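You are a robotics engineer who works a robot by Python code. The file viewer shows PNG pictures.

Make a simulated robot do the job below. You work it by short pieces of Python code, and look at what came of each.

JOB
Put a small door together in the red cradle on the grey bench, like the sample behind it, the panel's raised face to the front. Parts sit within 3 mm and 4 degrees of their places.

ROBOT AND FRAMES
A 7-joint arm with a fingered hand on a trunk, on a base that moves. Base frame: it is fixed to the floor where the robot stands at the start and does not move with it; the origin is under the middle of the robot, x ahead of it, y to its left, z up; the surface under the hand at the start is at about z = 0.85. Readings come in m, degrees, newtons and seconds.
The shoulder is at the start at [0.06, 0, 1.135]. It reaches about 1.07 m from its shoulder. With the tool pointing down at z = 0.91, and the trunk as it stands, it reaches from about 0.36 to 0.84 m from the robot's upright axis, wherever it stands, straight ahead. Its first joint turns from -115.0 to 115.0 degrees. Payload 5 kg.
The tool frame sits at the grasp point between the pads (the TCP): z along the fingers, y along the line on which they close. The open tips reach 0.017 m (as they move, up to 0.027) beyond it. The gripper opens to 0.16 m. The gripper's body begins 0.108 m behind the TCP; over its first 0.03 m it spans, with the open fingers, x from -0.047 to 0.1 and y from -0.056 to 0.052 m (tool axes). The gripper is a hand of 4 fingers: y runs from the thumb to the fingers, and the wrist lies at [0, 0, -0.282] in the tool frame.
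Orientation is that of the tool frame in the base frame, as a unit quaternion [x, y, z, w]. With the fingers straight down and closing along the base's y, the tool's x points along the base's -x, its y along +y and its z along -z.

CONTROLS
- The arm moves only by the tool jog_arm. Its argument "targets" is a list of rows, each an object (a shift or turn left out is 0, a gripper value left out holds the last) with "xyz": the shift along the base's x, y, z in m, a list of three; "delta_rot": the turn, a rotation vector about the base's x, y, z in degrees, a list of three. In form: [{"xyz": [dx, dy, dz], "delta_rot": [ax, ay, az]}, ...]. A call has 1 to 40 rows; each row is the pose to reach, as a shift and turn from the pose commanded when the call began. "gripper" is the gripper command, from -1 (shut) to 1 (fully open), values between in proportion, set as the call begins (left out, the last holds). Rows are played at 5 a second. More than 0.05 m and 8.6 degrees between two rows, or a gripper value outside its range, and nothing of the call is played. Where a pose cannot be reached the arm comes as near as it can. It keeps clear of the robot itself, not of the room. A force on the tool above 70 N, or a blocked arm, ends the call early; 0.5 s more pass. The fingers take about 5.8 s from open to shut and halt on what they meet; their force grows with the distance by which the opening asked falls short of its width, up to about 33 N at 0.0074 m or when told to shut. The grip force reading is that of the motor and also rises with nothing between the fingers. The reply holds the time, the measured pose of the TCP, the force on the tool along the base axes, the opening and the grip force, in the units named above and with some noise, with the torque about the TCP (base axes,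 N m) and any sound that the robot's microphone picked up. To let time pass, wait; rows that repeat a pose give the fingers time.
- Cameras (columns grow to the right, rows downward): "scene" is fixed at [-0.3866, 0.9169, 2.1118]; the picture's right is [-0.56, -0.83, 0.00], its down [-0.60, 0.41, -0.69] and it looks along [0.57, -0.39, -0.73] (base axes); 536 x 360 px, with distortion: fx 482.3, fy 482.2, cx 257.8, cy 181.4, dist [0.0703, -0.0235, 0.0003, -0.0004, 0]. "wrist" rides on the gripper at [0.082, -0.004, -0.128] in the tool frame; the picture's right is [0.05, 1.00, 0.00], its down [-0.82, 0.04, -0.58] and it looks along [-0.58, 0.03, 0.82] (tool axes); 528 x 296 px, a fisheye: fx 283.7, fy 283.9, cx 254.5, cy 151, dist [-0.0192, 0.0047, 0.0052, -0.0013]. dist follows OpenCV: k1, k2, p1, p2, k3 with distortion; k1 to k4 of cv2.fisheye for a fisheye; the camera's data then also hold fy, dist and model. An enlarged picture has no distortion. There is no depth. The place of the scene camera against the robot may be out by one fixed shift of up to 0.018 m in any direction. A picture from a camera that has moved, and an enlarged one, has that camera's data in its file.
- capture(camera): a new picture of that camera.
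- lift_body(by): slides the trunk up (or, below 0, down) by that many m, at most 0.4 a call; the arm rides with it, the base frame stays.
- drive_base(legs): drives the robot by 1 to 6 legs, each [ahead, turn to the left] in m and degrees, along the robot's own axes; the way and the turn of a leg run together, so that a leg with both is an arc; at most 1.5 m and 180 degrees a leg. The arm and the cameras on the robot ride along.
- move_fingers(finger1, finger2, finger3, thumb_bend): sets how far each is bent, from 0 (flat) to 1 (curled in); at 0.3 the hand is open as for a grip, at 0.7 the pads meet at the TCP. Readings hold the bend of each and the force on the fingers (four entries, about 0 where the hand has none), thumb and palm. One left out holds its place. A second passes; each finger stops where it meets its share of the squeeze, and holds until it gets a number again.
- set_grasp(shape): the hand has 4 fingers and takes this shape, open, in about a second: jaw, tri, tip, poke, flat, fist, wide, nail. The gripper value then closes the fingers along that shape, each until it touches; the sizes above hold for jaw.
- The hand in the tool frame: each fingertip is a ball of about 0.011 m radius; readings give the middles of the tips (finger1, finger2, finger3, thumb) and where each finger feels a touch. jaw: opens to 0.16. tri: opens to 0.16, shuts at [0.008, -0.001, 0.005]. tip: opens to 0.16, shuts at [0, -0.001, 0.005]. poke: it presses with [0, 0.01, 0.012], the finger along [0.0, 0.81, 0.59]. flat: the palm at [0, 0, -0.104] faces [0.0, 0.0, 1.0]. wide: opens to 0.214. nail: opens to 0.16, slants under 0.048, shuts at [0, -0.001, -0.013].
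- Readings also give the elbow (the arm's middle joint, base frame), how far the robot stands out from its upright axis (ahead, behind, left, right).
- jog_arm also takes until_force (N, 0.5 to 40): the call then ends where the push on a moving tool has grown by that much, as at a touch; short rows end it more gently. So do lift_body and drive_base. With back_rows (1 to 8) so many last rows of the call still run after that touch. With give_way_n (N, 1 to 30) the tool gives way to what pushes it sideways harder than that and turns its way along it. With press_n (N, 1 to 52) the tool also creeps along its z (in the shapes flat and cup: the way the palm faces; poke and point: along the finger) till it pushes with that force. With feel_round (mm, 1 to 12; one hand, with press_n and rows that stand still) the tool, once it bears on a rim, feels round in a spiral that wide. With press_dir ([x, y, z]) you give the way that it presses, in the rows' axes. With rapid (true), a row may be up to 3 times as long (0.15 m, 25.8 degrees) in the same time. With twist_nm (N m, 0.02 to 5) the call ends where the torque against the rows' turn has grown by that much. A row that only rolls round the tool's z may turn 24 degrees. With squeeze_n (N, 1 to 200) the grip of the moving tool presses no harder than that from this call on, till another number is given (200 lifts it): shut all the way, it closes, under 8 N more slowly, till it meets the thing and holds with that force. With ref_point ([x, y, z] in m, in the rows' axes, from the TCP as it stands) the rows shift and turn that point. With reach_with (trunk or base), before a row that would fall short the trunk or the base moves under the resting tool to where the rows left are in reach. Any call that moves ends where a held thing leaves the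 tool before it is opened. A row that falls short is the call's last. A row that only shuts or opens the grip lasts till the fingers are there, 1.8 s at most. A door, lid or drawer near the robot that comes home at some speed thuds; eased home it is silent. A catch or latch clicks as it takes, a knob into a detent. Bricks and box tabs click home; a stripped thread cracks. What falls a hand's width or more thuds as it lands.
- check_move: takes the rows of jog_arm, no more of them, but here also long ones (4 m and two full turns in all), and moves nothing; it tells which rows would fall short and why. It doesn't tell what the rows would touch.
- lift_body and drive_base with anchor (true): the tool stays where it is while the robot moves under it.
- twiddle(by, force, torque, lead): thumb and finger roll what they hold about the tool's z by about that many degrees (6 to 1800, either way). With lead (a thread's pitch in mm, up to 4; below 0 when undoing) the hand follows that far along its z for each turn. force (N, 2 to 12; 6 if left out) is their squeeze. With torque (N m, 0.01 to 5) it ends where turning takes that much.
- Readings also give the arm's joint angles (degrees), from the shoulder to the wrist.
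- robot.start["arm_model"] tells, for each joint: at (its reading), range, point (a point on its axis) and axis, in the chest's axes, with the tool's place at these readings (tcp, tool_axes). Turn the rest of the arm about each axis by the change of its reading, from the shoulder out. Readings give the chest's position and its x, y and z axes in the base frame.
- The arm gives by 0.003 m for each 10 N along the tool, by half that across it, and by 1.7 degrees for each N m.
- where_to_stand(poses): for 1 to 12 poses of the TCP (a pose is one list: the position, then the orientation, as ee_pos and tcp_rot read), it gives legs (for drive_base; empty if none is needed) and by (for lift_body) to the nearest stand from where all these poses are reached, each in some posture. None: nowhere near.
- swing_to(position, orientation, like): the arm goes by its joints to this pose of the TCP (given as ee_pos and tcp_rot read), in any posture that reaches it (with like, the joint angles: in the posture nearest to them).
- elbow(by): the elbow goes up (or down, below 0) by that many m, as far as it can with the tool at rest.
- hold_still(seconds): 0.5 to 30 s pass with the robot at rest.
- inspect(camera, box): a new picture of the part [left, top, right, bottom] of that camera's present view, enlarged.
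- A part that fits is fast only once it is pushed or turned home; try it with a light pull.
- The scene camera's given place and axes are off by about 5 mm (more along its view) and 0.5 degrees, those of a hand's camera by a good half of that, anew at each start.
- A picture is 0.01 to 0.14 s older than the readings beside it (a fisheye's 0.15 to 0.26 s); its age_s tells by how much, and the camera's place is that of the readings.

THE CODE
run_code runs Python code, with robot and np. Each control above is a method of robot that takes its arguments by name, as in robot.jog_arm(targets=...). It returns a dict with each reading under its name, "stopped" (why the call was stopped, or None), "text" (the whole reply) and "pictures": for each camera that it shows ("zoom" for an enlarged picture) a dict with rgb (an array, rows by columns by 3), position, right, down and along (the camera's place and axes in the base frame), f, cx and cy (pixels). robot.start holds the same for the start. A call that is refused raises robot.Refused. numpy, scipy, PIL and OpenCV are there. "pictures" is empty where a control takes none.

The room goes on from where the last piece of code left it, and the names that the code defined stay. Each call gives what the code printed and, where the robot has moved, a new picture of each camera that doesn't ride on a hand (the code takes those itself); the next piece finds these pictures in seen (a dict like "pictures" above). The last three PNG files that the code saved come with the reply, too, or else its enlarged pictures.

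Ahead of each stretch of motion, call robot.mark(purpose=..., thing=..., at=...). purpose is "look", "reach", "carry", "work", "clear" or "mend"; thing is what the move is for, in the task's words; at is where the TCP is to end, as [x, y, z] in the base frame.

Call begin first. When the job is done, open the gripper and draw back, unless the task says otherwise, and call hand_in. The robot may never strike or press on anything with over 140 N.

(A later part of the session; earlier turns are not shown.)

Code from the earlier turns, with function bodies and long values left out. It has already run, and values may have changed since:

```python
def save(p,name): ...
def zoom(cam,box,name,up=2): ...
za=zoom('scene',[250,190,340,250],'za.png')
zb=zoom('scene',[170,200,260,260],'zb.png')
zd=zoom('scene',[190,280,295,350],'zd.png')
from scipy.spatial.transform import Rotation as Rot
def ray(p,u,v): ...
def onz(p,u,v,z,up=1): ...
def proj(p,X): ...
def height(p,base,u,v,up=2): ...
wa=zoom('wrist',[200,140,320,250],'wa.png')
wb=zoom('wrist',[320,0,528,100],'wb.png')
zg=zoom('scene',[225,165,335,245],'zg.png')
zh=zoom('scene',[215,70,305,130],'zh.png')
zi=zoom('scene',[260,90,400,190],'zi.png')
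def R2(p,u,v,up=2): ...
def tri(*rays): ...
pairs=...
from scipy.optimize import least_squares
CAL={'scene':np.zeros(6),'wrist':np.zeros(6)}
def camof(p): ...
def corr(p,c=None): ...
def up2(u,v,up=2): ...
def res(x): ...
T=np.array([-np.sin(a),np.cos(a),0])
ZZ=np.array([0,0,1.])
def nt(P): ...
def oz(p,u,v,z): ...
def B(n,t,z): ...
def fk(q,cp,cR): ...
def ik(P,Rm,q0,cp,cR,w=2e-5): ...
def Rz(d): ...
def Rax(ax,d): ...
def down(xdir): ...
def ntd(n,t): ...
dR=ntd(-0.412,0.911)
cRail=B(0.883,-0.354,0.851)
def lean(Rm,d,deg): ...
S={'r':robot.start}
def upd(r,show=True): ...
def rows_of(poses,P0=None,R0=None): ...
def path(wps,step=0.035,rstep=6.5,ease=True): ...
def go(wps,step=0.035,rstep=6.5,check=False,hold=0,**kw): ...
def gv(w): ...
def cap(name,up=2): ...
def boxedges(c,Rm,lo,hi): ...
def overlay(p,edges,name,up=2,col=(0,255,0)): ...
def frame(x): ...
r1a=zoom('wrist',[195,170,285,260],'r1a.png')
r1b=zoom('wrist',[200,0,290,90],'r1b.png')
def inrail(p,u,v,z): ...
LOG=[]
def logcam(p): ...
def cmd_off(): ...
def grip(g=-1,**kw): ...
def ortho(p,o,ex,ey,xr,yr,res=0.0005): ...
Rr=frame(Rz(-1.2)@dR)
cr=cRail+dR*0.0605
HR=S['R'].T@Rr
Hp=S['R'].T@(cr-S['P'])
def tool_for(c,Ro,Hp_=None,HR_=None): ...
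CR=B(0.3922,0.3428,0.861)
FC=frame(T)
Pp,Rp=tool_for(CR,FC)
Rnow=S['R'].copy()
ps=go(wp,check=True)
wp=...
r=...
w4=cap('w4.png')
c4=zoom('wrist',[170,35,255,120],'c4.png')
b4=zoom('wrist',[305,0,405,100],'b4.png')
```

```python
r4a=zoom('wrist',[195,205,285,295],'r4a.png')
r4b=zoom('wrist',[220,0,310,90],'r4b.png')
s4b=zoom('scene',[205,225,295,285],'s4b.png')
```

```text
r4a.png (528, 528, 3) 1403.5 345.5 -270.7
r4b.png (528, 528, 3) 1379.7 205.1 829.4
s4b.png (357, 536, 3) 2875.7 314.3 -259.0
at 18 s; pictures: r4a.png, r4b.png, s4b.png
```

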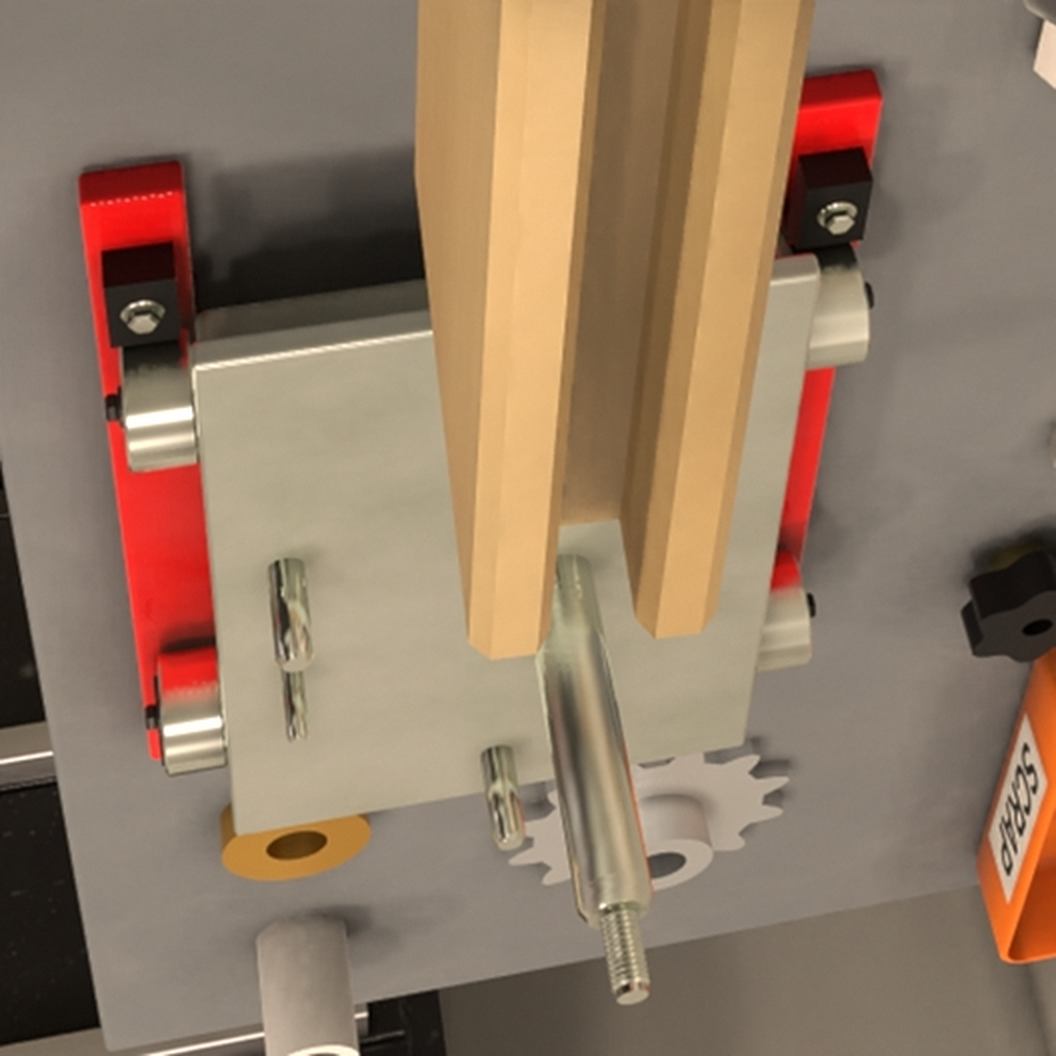

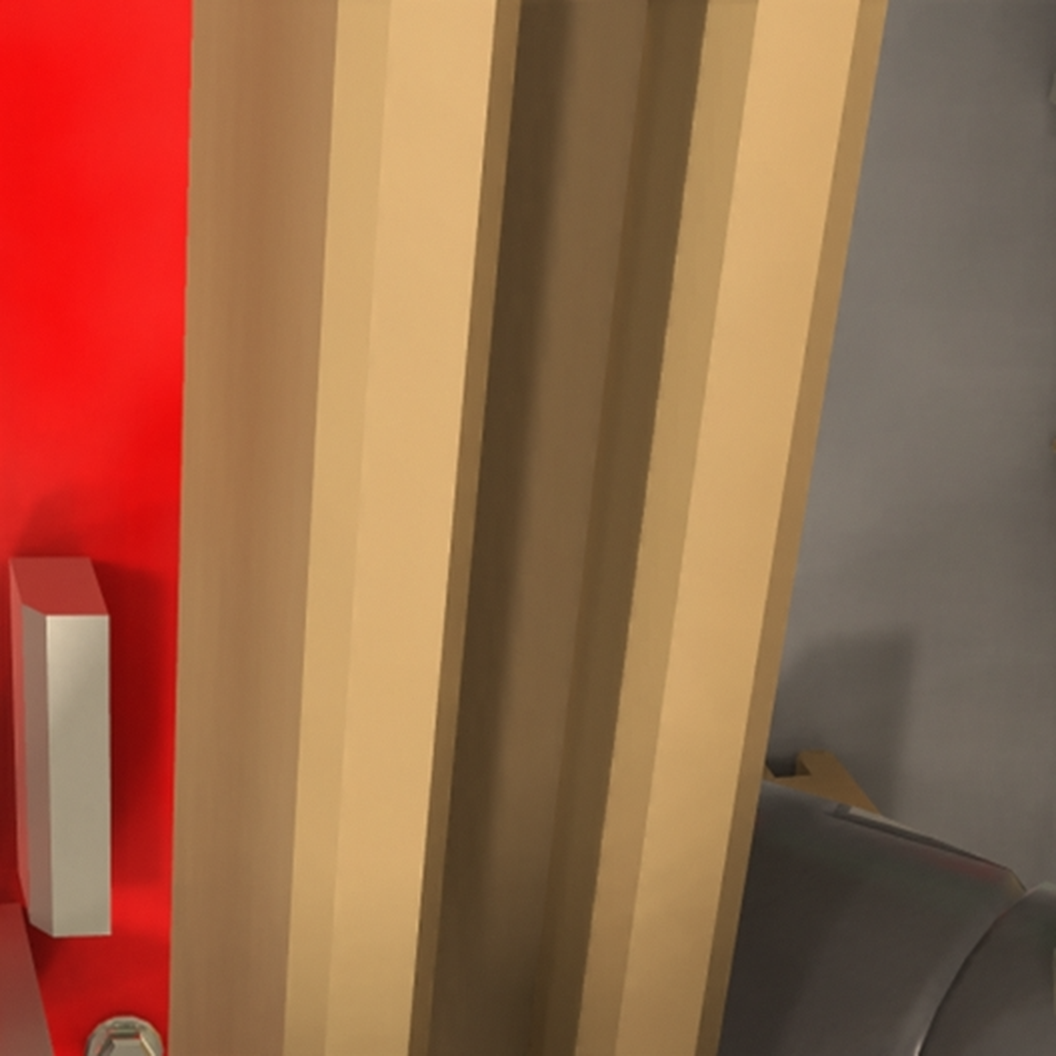

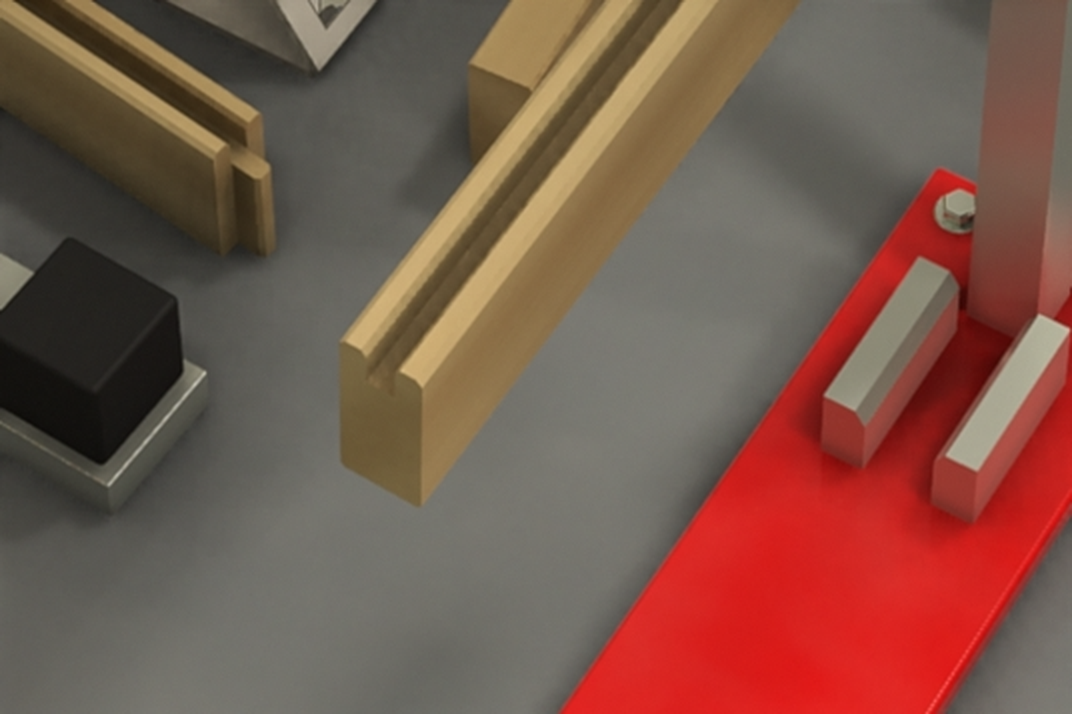

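```python
PAR={};PRI={};OBS=[];EXTRA=[]
def par(k,v,s):
    v=np.atleast_1d(np.array(v,float)); PAR[k]=v.copy(); PRI[k]=(v.copy(),np.broadcast_to(np.array(s,float),v.shape).copy())
d2r=np.pi/180
par('scene',np.zeros(6),[.01]*3+[.4*d2r]*3); par('wrist',np.zeros(6),[.002]*3+[.25*d2r]*3)
PAR['scene']=CAL['scene'].copy()
def shot(p):
    if camof(p)=='scene': return None
    k='shot'+str(tuple(np.round(p['position'],4).tolist()))
    if k not in PAR: par(k,np.zeros(6),[.0004]*3+[.06*d2r]*3)
    return k
def cam(p,V=None):
    V=PAR if V is None else V; k=shot(p)
    return corr(p,V['scene'] if k is None else V['wrist']+V.get(k,0))
for k,v,s in [('zt',.851,.005),('L',.14,.005),('W',.0095,.001),('H',.045,.002),('gw',.0033,.001),('gd',.01,.002),('ch',.0015,.001),('Lp',.1415,.003),('wp',.01,.002),('dp',.02,.003),('hp',.183,.01),('cp',.004,.003),('gi',.0105,.002),('go',.022,.003),('g0',.085,.005),('g1',.135,.005),('hg',.023,.003),('cg',.003,.002),('Ls',.056,.003),('tl',.01,.002),('tw',.003,.001)]: par(k,v,s)
par('cr',[.3922,.3428,.861,0],[.05,.05,.05,.1])
def pose4(v): return B(*v[:3]),Rot.from_rotvec([0,0,v[3]]).as_matrix()@FC
def pose6(v): return B(*v[:3]),Rot.from_rotvec([0,0,v[3]]).as_matrix()@FC@Rot.from_rotvec([v[4],v[5],0]).as_matrix()
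POSE={'cr':lambda V:pose4(V['cr'])}
def ontable(k,n,t,yaw):
    par(k,[n,t,yaw*d2r],[.05,.05,.2]); POSE[k]=lambda V:pose4([V[k][0],V[k][1],V['zt'][0],V[k][2]])
def free6(k,c,Ro):
    par(k,np.zeros(6),[.05]*3+[.2]*3); c=c.copy();Ro=Ro.copy(); POSE[k]=lambda V:(c+V[k][:3],Ro@Rot.from_rotvec(V[k][3:]).as_matrix())
def freept(k,X):
    par(k,X,1.); POSE[k]=lambda V:(V[k],np.eye(3))
def ob(p,obj,items,sig=1.5):
    shot(p)
    for it in items:
        e=it[2]; OBS.append((p,obj,up2(it[0],it[1]),compile(e,'e','eval'),e,(it[3] if len(it)>3 else None),sig))
def resid(V,obs):
    D={k:v[0] for k,v in V.items() if len(v)==1}; cams={};ps={};out=[]
    for p,obj,uv,e,_,ax,sig in obs:
        if id(p) not in cams: q=cam(p,V); cams[id(p)]=(q['position'],np.stack([q['right'],q['down'],q['along']]),q['f'],np.array([q['cx'],q['cy']]))
        if obj not in ps: ps[obj]=POSE[obj](V)
        o,M,f,cc=cams[id(p)];c,Ro=ps[obj]
        C=M@(c+Ro@np.array(eval(e,{},D),float)-o); a=f*C[:2]/C[2]+cc
        if ax is None: out.append((a-uv)*2/sig)
        else:
            C2=C+M@Ro[:,ax]*0.01; b=f*C2[:2]/C2[2]+cc; d=(b-a)/np.linalg.norm(b-a); out.append(np.array([((uv-a)[0]*d[1]-(uv-a)[1]*d[0])*2/sig]))
    return out
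def solve(keys=None,objs=None,show=2.5):
    keys=list(PAR) if keys is None else keys; obs=[o for o in OBS if objs is None or o[1] in objs]
    idx=np.cumsum([0]+[len(PAR[k]) for k in keys])
    def unpack(x): V=dict(PAR); V.update({k:x[idx[i]:idx[i+1]] for i,k in enumerate(keys)}); return V
    m=np.concatenate([PRI[k][0] for k in keys]);sg=np.concatenate([PRI[k][1] for k in keys])
    def f(x):
        V=unpack(x); return np.concatenate(resid(V,obs)+[(x-m)/sg]+([np.atleast_1d(e(V)) for e in EXTRA] if objs is None else []))
    s=least_squares(f,np.concatenate([PAR[k] for k in keys]),loss='soft_l1',f_scale=2,x_scale='jac',max_nfev=25)
    V=unpack(s.x); PAR.update({k:V[k].copy() for k in keys}); sd=np.sqrt(np.diag(np.linalg.inv(s.jac.T@s.jac)))
    CAL['scene']=PAR['scene'];CAL['wrist']=PAR['wrist']
    for o,r in zip(obs,resid(PAR,obs)):
        if np.abs(r).max()>show: print('  big',o[1],o[4],(o[2]*2+.5),(r*o[6]).round(1))
    print('cost',round(s.cost,1),'n',len(obs)); return {k:sd[idx[i]:idx[i+1]] for i,k in enumerate(keys)}
# cradle frame: x = +t (left), y = toward the robot, z up
ob(c4,'cr',[(339,158,'-g0,go,0'),(431,158,'-g0,gi,0'),(582,157,'-g0,-gi,0'),(672,157,'-g0,-go,0'),(346,224,'-g0,go,hg'),(419,223,'-g0,gi+cg,hg'),(623,222,'-g0,-gi-cg,hg'),(694,221,'-g0,-go,hg'),(375,592,'-g1,go,hg'),(443,590,'-g1,gi+cg,hg'),(631,583,'-g1,-gi-cg,hg'),(697,580,'-g1,-go,hg'),(594,546,'-Lp,-wp,0'),(693,985,'-Lp,-wp,.1',2),(521,980,'-Lp,wp,.1',2),(470,549,'-Lp,0,0',1)])
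ob(s4b,'cr',[(824,396,'-g0,-go,hg'),(855,411,'-g0,-gi-cg,hg'),(945,457,'-g0,gi+cg,hg'),(976,471,'-g0,go,hg'),(920,256,'-g1,-go,hg'),(1039,314,'-g1,gi+cg,hg'),(1069,328,'-g1,go,hg'),(822,449,'-g0,-go,0'),(863,468,'-g0,-gi,0'),(932,503,'-g0,gi,0'),(972,523,'-g0,go,0'),(968,314,'-Lp,-wp,0')])
ob(zd,'cr',[(443,510,'Lp+dp,-wp,0'),(508,547,'Lp+dp,wp,0'),(547,490,'Lp,wp,0'),(558,469,'g1,gi,0'),(595,490,'g1,go,0'),(692,341,'g0,go,0'),(596,450,'g1,go,hg'),(568,434,'g1,gi+cg,hg'),(693,302,'g0,go,hg'),(665,287,'g0,gi+cg,hg'),(556,227,'g0,-go,hg'),(420,160,'Lp+dp,-wp,hp'),(491,198,'Lp+dp,wp,hp'),(457,110,'Lp+cp,-wp,hp'),(527,148,'Lp+cp,wp,hp'),(541,260,'Lp,wp,.1',2)])
ob(za,'cr',[(508,230,'-Lp-dp,-wp,hp'),(581,264,'-Lp-dp,wp,hp'),(476,273,'-Lp-cp,-wp,hp'),(550,307,'-Lp-cp,wp,hp'),(441,600,'-Lp,-wp,.1',2)])
ontable('top',.541,.081,3.4)
ob(zg,'top',[(266,601,'L,W,H'),(219,582,'L,-W,H'),(561,75,'-L,-W,H'),(601,91,'-L,W,H'),(267,676,'L,W,0'),(220,655,'L,-W,0')])
ob(wb,'top',[(594,328,'L,W,H'),(591,369,'L,-W,H'),(72,615,'-L,-W,H'),(65,582,'-L,W,H')])
ontable('rail0',.883,-.354,24.3)
ob(r1a,'rail0',[(452,788,'-L,W-ch,H'),(486,783,'-L,gw+ch,H'),(576,770,'-L,-gw-ch,H'),(609,765,'-L,-W+ch,H'),(434,777,'-L,W,H-ch'),(620,748,'-L,-W,H-ch'),(559,757,'-L,-gw,H-ch'),(546,688,'-L,-gw,H-gd'),(374,0,'0,W,0',0)])
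ob(r1b,'rail0',[(416,0,'0,W-ch,H',0),(482,0,'0,gw+ch,H',0),(640,0,'0,-gw-ch,H',0),(704,0,'0,-W+ch,H',0),(305,0,'0,W,0',0),(724,0,'0,-W,H-ch',0)])
ob(wa,'rail0',[(161,714,'-L,W,0'),(797,223,'L,W,0'),(147,824,'-L,W,H-ch'),(815,319,'L,W,H-ch'),(190,850,'-L,-W+ch,H')])
ob(zh,'rail0',[(415,115,'-L,-(W+gw)/2,H'),(451,118,'-L,(W+gw)/2,H')])
free6('rail4',S['P']+S['R']@Hp,S['R']@HR)
ob(r4a,'rail4',[(491,659,'-L,W-ch,H'),(538,653,'-L,gw+ch,H'),(656,638,'-L,-gw-ch,H'),(703,632,'-L,-W+ch,H'),(469,643,'-L,W,H-ch'),(717,611,'-L,-W,H-ch'),(637,620,'-L,-gw,H-ch'),(619,519,'-L,-gw,H-gd'),(418,0,'0,W,0',0),(416,190,'-L,W,0',2),(816,0,'0,-W,H-ch',0)])
ob(r4b,'rail4',[(192,0,'0,W,0',0),(338,0,'0,W,H-ch',0),(390,0,'0,W-ch,H',0),(496,0,'0,gw+ch,H',0),(521,0,'0,gw,H-ch',0),(706,0,'0,-gw,H-ch',0),(758,0,'0,-gw-ch,H',0),(862,0,'0,-W+ch,H',0),(888,0,'0,-W,H-ch',0),(168,1055,'0,W,0',0),(284,1055,'0,W,H-ch',0),(409,1055,'0,gw+ch,H',0),(615,1055,'0,-gw-ch,H',0),(698,1055,'0,-W+ch,H',0),(719,1055,'0,-W,H-ch',0)])
ob(s4b,'rail4',[(341,463,'L,-W,0'),(420,507,'L,W,0'),(340,345,'L,-W,H-ch'),(422,387,'L,W,H-ch'),(799,0,'0,W,0',0),(420,240,'0,-W+ch,H',0)])
for k in ['cardTR','cardTL','cardBL','plate1','plate2','plate3','plate4','cardBR','knob','ring','sample TR front','sample TR back']:
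    a_,b_=pairs[k]; freept(k,tri(R2(corr(a_[0]),*a_[1:]),R2(corr(b_[0]),*b_[1:]))[0])
    for o in pairs[k]: ob(o[0],k,[(o[1],o[2],'0,0,0')],2.5)
for k,uv in {'plate1':(195,369),'plate2':(237,834),'plate3':(742,743),'plate4':(817,272),'knob':(1038,626),'ring':(297,845)}.items(): ob(r4a,k,[(*uv,'0,0,0')],3)
ontable('sB',.637,.264,-97.4)   # x away from the robot, y to the left
ob(zb,'sB',[(333,345,'Ls,W,ch'),(640,551,'-Ls,W-ch,0'),(632,452,'-Ls,W,H-ch'),(364,204,'Ls,-W+ch,H'),(678,408,'-Ls,-W+ch,H')],3)
ob(b4,'sB',[(728,594,'Ls,W,H-ch'),(260,520,'-Ls,W,H-ch'),(225,620,'-Ls,-W+ch,H'),(689,684,'Ls,-W+ch,H'),(249,553,'-Ls,gw+ch,H'),(698,665,'Ls,-gw-ch,H'),(177,454,'-Ls,W,ch'),(612,525,'Ls,W,ch')],2.5)
import time;t0=time.time();sd=solve();print(time.time()-t0)
for k in PAR:
    if k not in pairs: print(k,PAR[k]*1000,sd[k]*1000)
```

```text
big cr Lp,wp,0 [547. 490.] [ 0.8 -3.8]
  big rail4 0,gw,H-ch [521.   0.] [6.6]
  big plate1 0,0,0 [714. 540.] [-9.2 -0.3]
cost 66.1 n 156
4.7638373374938965
scene [-1.5129 15.4568  6.4522  0.1945  6.0799 -0.7266] [1.7679 2.2338 3.7695 1.0981 0.8993 1.0891]
wrist [-0.5616 -2.522  -1.2722 -1.6714 -3.9239  0.2487] [1.1409 1.3715 1.8323 1.4077 1.1883 1.3267]
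zt [852.9566] [2.3133]
L [139.871] [0.35]
W [9.522] [0.059]
H [44.0137] [0.369]
gw [3.1037] [0.0359]
gd [9.8963] [0.1222]
ch [1.4074] [0.03]
Lp [140.6741] [0.4464]
wp [9.9972] [0.0899]
dp [20.1784] [0.2772]
hp [180.8866] [0.823]
cp [4.3121] [0.2897]
gi [9.9912] [0.1287]
go [21.9948] [0.1056]
g0 [84.9079] [0.249]
g1 [135.1742] [0.407]
hg [23.5116] [0.2791]
cg [2.9858] [0.1516]
Ls [54.5324] [0.2546]
tl [10.] [2.]
tw [3.] [1.]
cr [392.149  340.1758 860.5076  -3.7321] [1.198  1.2337 2.6584 1.3189]
shot(0.1615, 0.5177, 1.2884) [ 0.1154  0.2436 -0.2548 -1.3777 -0.1068  0.2369] [0.3993 0.4107 0.4108 1.0893 0.8705 0.8673]
top [539.6815  78.4262  56.3532] [1.0257 1.1158 2.1773]
shot(0.4501, 0.0305, 1.3706) [-0.171  -0.0445  0.1018  0.371  -0.0172 -0.6   ] [0.4083 0.3849 0.3777 0.9304 0.9125 0.881 ]
rail0 [ 881.5744 -357.4436  425.0767] [0.9487 1.4375 1.7304]
shot(0.8295, 0.1123, 1.0713) [ 0.0308 -0.2915  0.0939  0.7322 -0.0824  0.361 ] [0.3904 0.3994 0.395  1.0562 0.9579 0.9567]
rail4 [ -0.8224   0.0604   2.08   -28.6613   8.4843  -7.6628] [1.166  1.1952 2.1825 1.7453 2.0981 1.4963]
sB [  634.8501   261.2446 -1705.2694] [1.0021 1.0434 3.3171]
at 18 s; pictures: none, as the robot has not moved
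```

```python
def sethold(obj):
    global Hp,HR
    c,Ro=POSE[obj](PAR); HR=S['R'].T@Ro; Hp=S['R'].T@(c-S['P']); return Hp,HR
sethold('rail4'); print('touch in rail',[(HR.T@(np.array(t)-Hp)*1000).round(1) for t in S['r']['touch']])
P4,R4=S['P'].copy(),S['R'].copy()
CR,FCr=POSE['cr'](PAR)
r=go([tool_for(CR+ZZ*0.189,FCr)],step=0.025,hold=1)
w5=cap('w5.png');logcam(w5)
r5a=zoom('wrist',[195,205,285,295],'r5a.png')
s5=zoom('scene',[195,255,285,315],'s5.png')
c5=zoom('wrist',[170,45,260,135],'c5.png')
```

```text
touch in rail [array([  0.8, -11.5,  26.3]), array([-29. , -12.8,  28.4]), array([-59.5, -11.6,  30.6]), array([-29.5,   6.9,  24.4])]
t 19.8 stop None nt [0.3946 0.3108 1.0785] F [-0.3  0.  -1.9] M [-0.06 -0.01  0.  ] gap 0.0175 gf 32.6 ff [9.3, 9.4, 8.8, 0.0, 27.7, 0.1] q [-19.2, 2.1, 7.7, 118.2, -31.5, 67.2, 38.5]
  err mm [ 0.8 -0.7 -1.5] deg [-0.12  0.11  0.06]
cam in tool [ 0.0833 -0.0051 -0.1289] [-27.9262 -26.7644  84.0999]
r5a.png (528, 528, 3) 1403.5 345.5 -270.7
s5.png (357, 536, 3) 2880.9 373.8 -437.8
c5.png (528, 528, 3) 1507.1 493.0 612.8
at 20 s; pictures: scene, r5a.png, s5.png, c5.png
```

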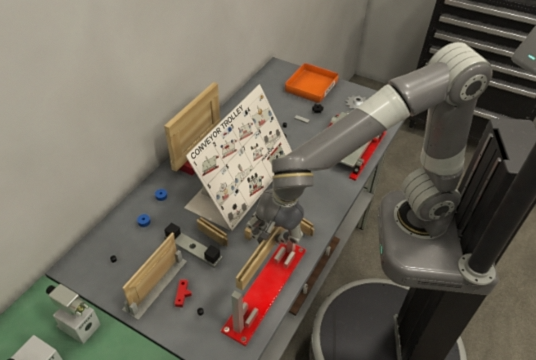

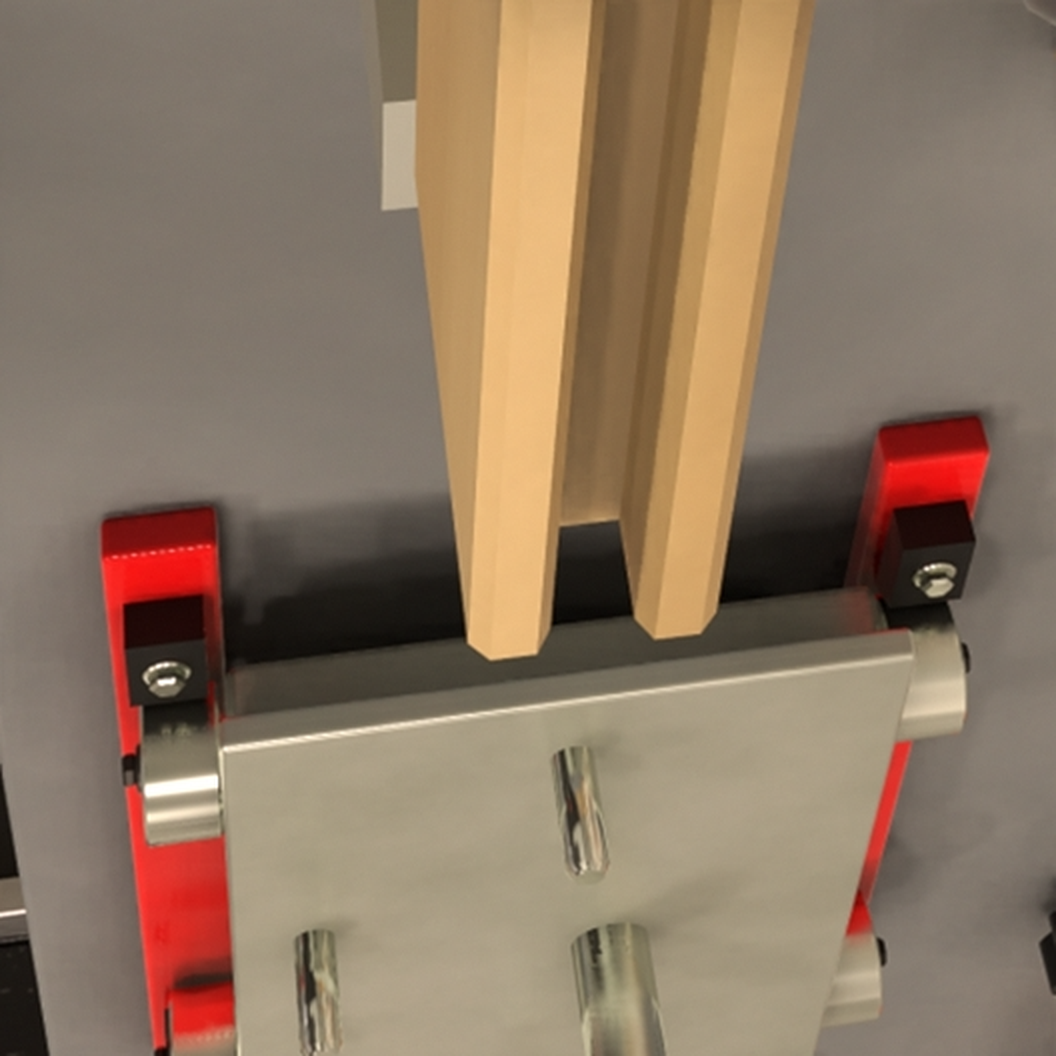

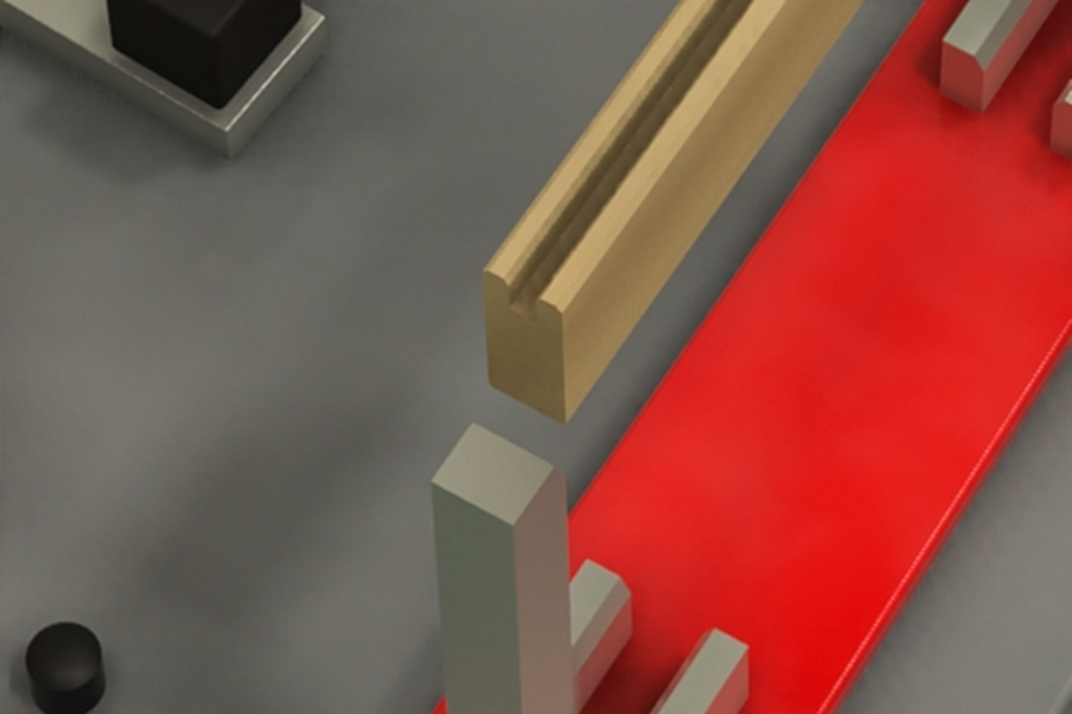

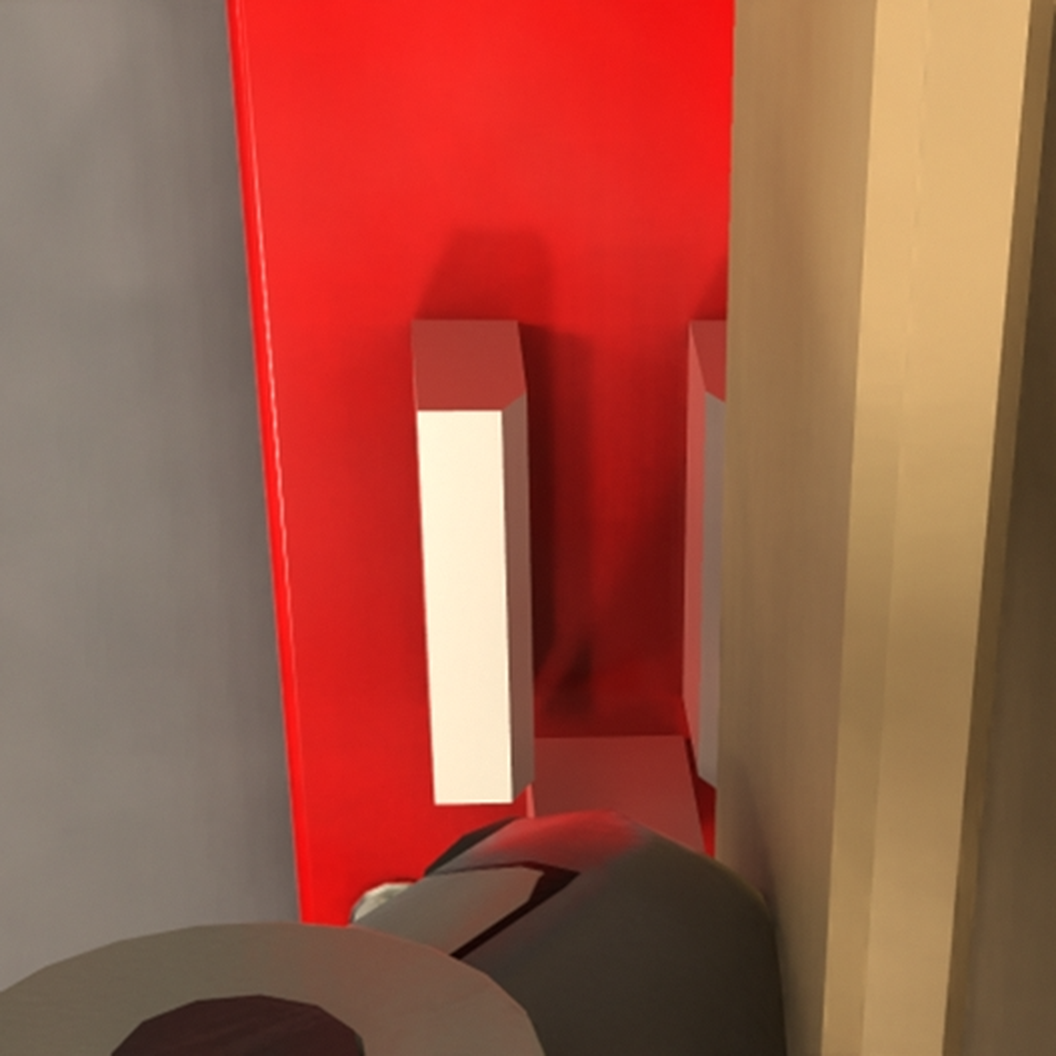

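```python
def camM(q): return np.stack([q['right'],q['down'],q['along']],1)
def ride(new,old,pold,pnew):
    def f(V):
        c,Ro=POSE[old](V);a=cam(pold,V);b=cam(pnew,V);D=camM(b)@camM(a).T
        return b['position']+D@(c-a['position']),D@Ro
    shot(pnew);POSE[new]=f
ride('rail5','rail4',r4a,r5a)
ob(r5a,'cr',[(383,102,'-Lp-cp,wp,hp'),(382,211,'-Lp-dp,wp,hp')])
ob(c5,'cr',[(411,321,'-g0,go,0'),(517,321,'-g0,gi,0'),(689,321,'-g0,-gi,0'),(417,410,'-g0,go,hg'),(501,410,'-g0,gi+cg,hg'),(435,804,'-g1,go,hg'),(512,803,'-g1,gi+cg,hg'),(684,735,'-Lp,-wp,0')])
ob(s5,'cr',[(431,482,'Lp+dp,-wp,hp'),(514,526,'Lp+dp,wp,hp'),(473,423,'Lp+cp,-wp,hp'),(554,467,'Lp+cp,wp,hp')])
ob(s5,'rail5',[(489,382,'L,-W,0'),(567,425,'L,W,0'),(483,271,'L,-W,H-ch'),(563,313,'L,W,H-ch'),(864,0,'0,W,0',0)])
MP=np.array([0.0821,-0.0038,-0.1277]); MR=Rot.from_matrix(np.array([l[1] for l in LOG])).mean().as_matrix()
def toolpose(p):
    M=camM(corr(p,np.zeros(6))); Rm=M@MR.T; return np.array(p['position'])-Rm@MP,Rm
def ex1(V):
    P,Rm=toolpose(r4a);c,Ro=POSE['rail4'](V); return (Ro.T@(P+Rm@[0,0,0.0044]-c))[1]/0.0005
EXTRA.append(ex1)
sd=solve()
for k in ['scene','wrist','zt','L','H','Lp','hp','cr']+[k for k in PAR if k.startswith('shot')]: print(k,PAR[k]*1000,sd[k]*1000)
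def rel(obj,ref='cr',Rn=np.eye(3)):
    c,Ro=POSE[obj](PAR);c0,R0=POSE[ref](PAR); print(obj,'in',ref,(R0.T@(c-c0)*1000).round(2),np.degrees(Rot.from_matrix(R0.T@Ro@Rn.T).as_rotvec()).round(2))
rel('rail5')
```

```text
big cr Lp,wp,0 [547. 490.] [ 1.1 -4. ]
  big rail4 0,gw,H-ch [521.   0.] [6.6]
  big plate1 0,0,0 [714. 540.] [-9.4  0.5]
cost 109.3 n 175
scene [-4.8142 14.6297  6.0133 -0.2172  6.474  -0.2794] [1.6174 2.0617 3.2984 1.0276 0.8818 1.0165]
wrist [ 2.102  -2.3362 -1.3521 -2.2337 -3.385   0.6372] [0.7328 1.3635 1.8259 1.3338 1.2374 1.176 ]
zt [853.6798] [2.2164]
L [139.8597] [0.316]
H [44.2189] [0.3357]
Lp [140.4966] [0.3849]
hp [180.6308] [0.7392]
cr [394.2598 342.2747 861.9688  -4.5493] [0.6293 1.2484 2.4465 1.2482]
shot(0.1615, 0.5177, 1.2884) [-0.0278 -0.2595 -1.389   0.9549 -1.2798  0.3444] [0.3292 0.342  0.6355 0.9855 0.9816 0.8029]
shot(0.4501, 0.0305, 1.3706) [-0.2872  0.1852  0.1661 -0.1942 -0.4648 -0.2731] [0.4302 0.3879 0.3854 0.8827 0.9436 0.8303]
shot(0.8295, 0.1123, 1.0713) [-0.1075 -0.5835  0.0881  1.5365 -0.6608  0.3743] [0.3924 0.4752 0.3937 1.2751 1.0119 0.9542]
shot(0.159, 0.5207, 1.1974) [ 0.5982  0.5572  0.4494 -8.9248  6.5261 -0.4084] [0.3629 0.3963 0.4515 1.3645 1.1551 0.8348]
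rail5 in cr [ -1.64  -0.87 188.9 ] [-0.26  0.63  0.14]
at 20 s; pictures: none, as the robot has not moved
```

```python
def shot(p):
    if camof(p)=='scene': return None
    k='shot'+str(tuple(np.round(p['position'],4).tolist()))
    if k not in PAR: par(k,np.zeros(6),[.0012]*3+[.3*d2r]*3)
    return k
for k in PAR:
    if k.startswith('shot'): PRI[k]=(np.zeros(6),np.array([.0012]*3+[.3*d2r]*3))
def toolpose(p,V=None):
    V=PAR if V is None else V
    q=corr(p,V[shot(p)]); Rm=camM(q)@MR.T; return q['position']-Rm@MP,Rm
def ex1(V):
    P,Rm=toolpose(r4a,V);c,Ro=POSE['rail4'](V); return (Ro.T@(P+Rm@[0,0,0.0044]-c))[1]/0.0005
EXTRA[0]=ex1
OBS[:]=[o for o in OBS if not (o[1]=='plate1' and o[0] is zi) and not (o[1]=='rail4' and o[4]=='0,gw,H-ch')]
ob(r5a,'plate1',[(221,751,'0,0,0')],3);ob(r5a,'plate4',[(914,659,'0,0,0')],3)
sd=solve()
for k in ['scene','wrist','zt','L','H','Lp','hp','cr']+[k for k in PAR if k.startswith('shot')]: print(k,PAR[k]*1000,sd[k]*1000)
rel('rail5');rel('rail4')
print(w5['age_s'],w4['age_s'],robot.capture(camera='wrist')['taken'])
```

```text
big cr Lp,wp,0 [547. 490.] [ 0.9 -3.9]
  big sB -Ls,W,ch [177. 454.] [-6.4  1.3]
cost 70.3 n 175
scene [-2.6039 12.4315  5.7966 -1.2262  5.6252 -1.3166] [2.444  2.3849 4.152  1.1447 1.4045 1.5609]
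wrist [ 1.5755 -0.5982 -0.0965 -0.8815 -0.9203 -0.2439] [0.7108 1.6207 1.7705 2.6467 2.5411 2.5522]
zt [853.0726] [2.2574]
L [139.6688] [0.4268]
H [44.4591] [0.3563]
Lp [140.7635] [0.4646]
hp [181.1326] [0.8161]
cr [393.9351 340.1008 860.4483  -3.6536] [1.0276 1.8177 2.4757 2.0349]
shot(0.1615, 0.5177, 1.2884) [-0.3015 -0.0451 -2.4128  0.4618 -2.2634  0.4274] [0.8349 0.7907 1.0536 2.6477 2.4392 2.4136]
shot(0.4501, 0.0305, 1.3706) [-0.6459  0.1684  0.1938  0.8055 -2.6697 -1.2085] [1.1527 1.0275 0.9284 2.7703 2.7737 2.5634]
shot(0.8295, 0.1123, 1.0713) [ 0.1715 -0.7341  0.1345  4.2628 -3.4047  0.4304] [1.074  1.074  1.086  3.7467 2.9441 2.7804]
shot(0.159, 0.5207, 1.1974) [ 0.4098  0.4166  1.35   -8.456   4.4919 -0.1604] [0.8377 0.8417 1.0373 2.7933 2.4509 2.4281]
rail5 in cr [ -1.39  -0.85 189.45] [-0.29  0.65  0.11]
rail4 in cr [ -2.98  -3.88 283.77] [-2.04  0.67 -0.84]
0.241 0.241
at 20 s; pictures: none, as the robot has not moved
```

```python
sethold('rail5'); CR,FCr=POSE['cr'](PAR)
r=go([tool_for(CR+ZZ*0.184,FCr),tool_for(CR+ZZ*0.160,FCr)],step=0.006,until_force=7)
F=nt(np.array(r['ft_force']))
if r['stopped'] is None and abs(F[1])<3:
    r=go([tool_for(CR+ZZ*0.032,FCr)],step=0.016)
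w6=cap('w6.png');logcam(w6)
r6a=zoom('wrist',[180,150,300,270],'r6a.png')
s6=zoom('scene',[200,280,290,340],'s6.png')
s6b=zoom('scene',[240,220,330,280],'s6b.png')
```

```text
t 21.6 stop None nt [0.3944 0.3126 1.0498] F [-1.   0.6 -1.4] M [-0.04 -0.   -0.01] gap 0.0175 gf 32.9 ff [9.4, 9.3, 8.9, 0.0, 27.7, 0.0] q [-19.1, 4.0, 7.7, 120.7, -29.9, 61.2, 41.5]
  err mm [0.6 0.8 1.1] deg [ 0.23 -0.15 -0.07]
t 24.1 stop None nt [0.3937 0.3129 0.921 ] F [-0.9  2.6 -0.9] M [-0.11 -0.   -0.01] gap 0.0176 gf 33.2 ff [9.5, 9.6, 8.9, 0.0, 28.2, 0.0] q [-21.1, 17.0, 5.9, 127.4, -31.7, 39.6, 57.4]
  err mm [-0.1  1.1  0.3] deg [-0.01 -0.01  0.16]
cam in tool [ 0.0817 -0.0043 -0.126 ] [-28.0567 -26.7422  84.1989]
r6a.png (528, 528, 3) 1140.2 329.4 4.0
s6.png (357, 536, 3) 2883.5 343.9 -585.7
s6b.png (357, 536, 3) 2878.3 105.9 -229.7
at 24 s; pictures: scene, r6a.png, s6.png, s6b.png
```

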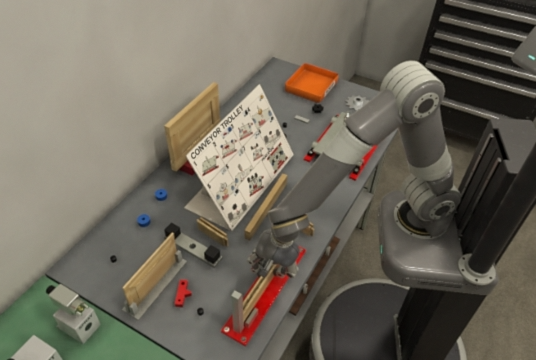

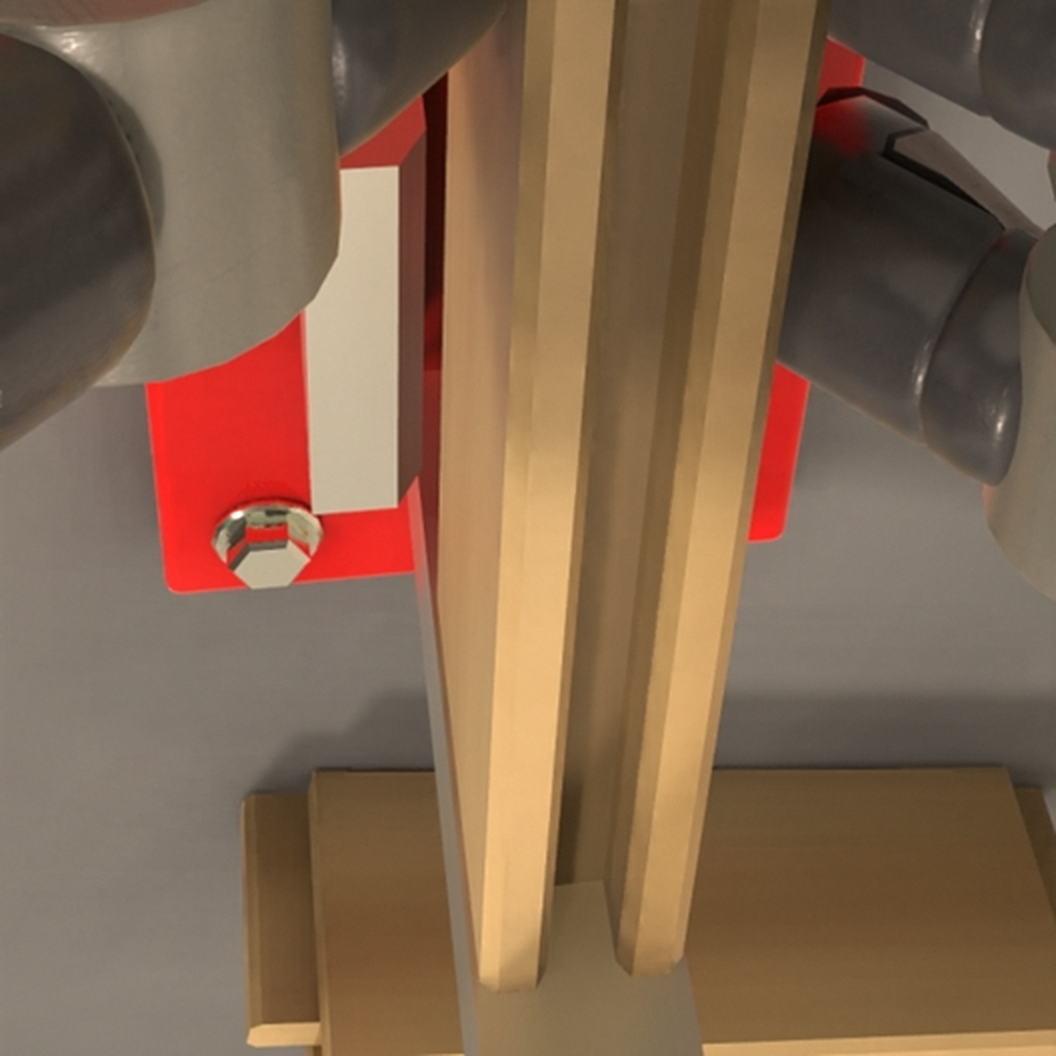

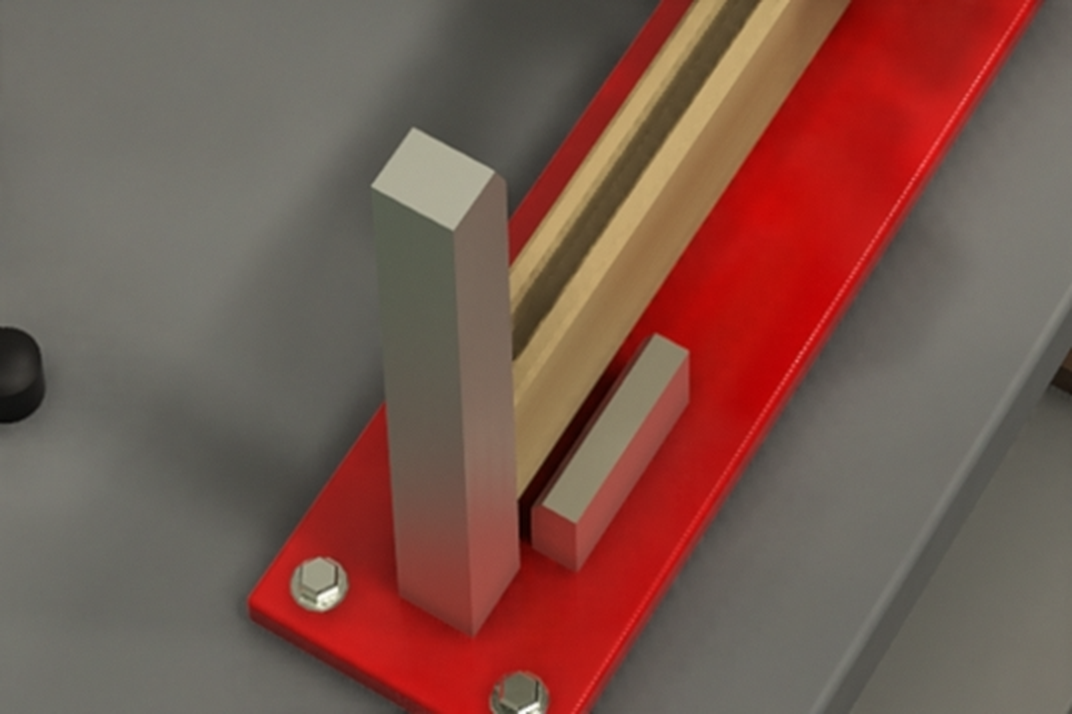

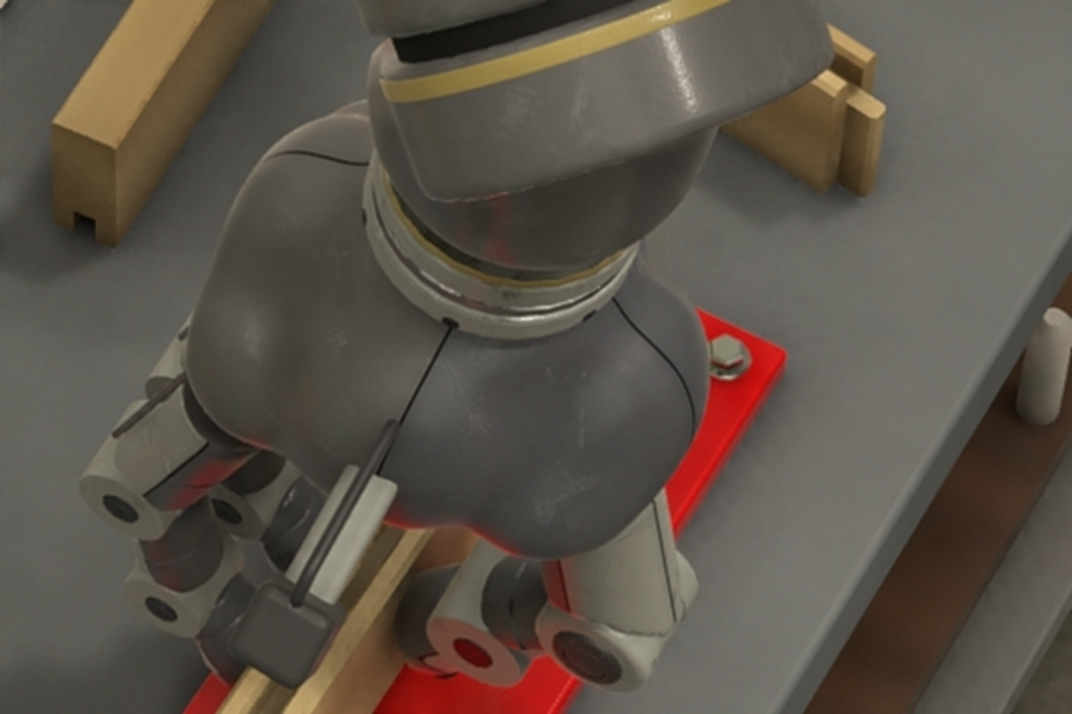

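```python
ride('rail6','rail4',r4a,r6a)
ob(r6a,'cr',[(398,166,'-g0,gi+cg,hg'),(397,507,'-g1,gi+cg,hg'),(313,514,'-g1,go,hg'),(417,474,'-g1,gi,hg-cg'),(702,1040,'-Lp,-wp,.1',2),(479,1050,'-Lp,wp,.1',2),(432,370,'-Lp,0,0',1)])
ob(s6,'rail6',[(852,0,'0,W,0',0),(521,497,'0,W,0',0),(696,0,'0,-W+ch,H',0),(511,264,'0,-W+ch,H',0)],2)
solve([shot(r6a)],['cr','rail6']); print(PAR[shot(r6a)]*1000); rel('rail6')
c,Ro=POSE['rail6'](PAR); e=FCr.T@(c-CR)
assert abs(e[1])<0.003
sethold('rail6')
tgt=CR+FCr@np.array([e[0]+0.0006,0,0])
r=go([tool_for(tgt+ZZ*0.027,FCr),tool_for(tgt-ZZ*0.006,FCr)],step=0.004,until_force=7)
print('rail bottom',FCr.T@(S['P']+S['R']@Hp-CR))
r7a=zoom('wrist',[180,150,300,270],'r7a.png')
s7=zoom('scene',[200,280,290,340],'s7.png')
```

```text
big cr Lp,wp,0 [547. 490.] [ 0.9 -3.9]
  big cr -g1,gi,hg-cg [417. 474.] [5.  7.1]
cost 36.6 n 74
[ 0.2293  0.4236 -0.9199 -7.6207 -1.0918 -2.2528]
rail6 in cr [ 0.68  0.08 31.31] [ 0.18  0.01 -0.02]
t 26.7 stop stopped in row 11: the force on the tool changed by as much as was asked; the commanded pose now lies on the row's line, as far along as the tool got nt [0.3931 0.3125 0.8931] F [ 0.7 -0.7 -1.2] M [-0.03  0.03 -0.06] gap 0.0175 gf 33.0 ff [10.9, 10.3, 9.1, 0.0, 30.0, 0.1] q [-22.4, 20.4, 4.7, 127.9, -32.8, 35.2, 61.5]
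  err mm [-0.7 -1.1  9.4] deg [ 0.07  0.08 -0.26]
rail bottom [0.0003 0.0006 0.0035]
r7a.png (528, 528, 3) 1140.2 329.4 4.0
s7.png (357, 536, 3) 2883.5 343.9 -585.7
at 27 s; pictures: scene, r7a.png, s7.png
```

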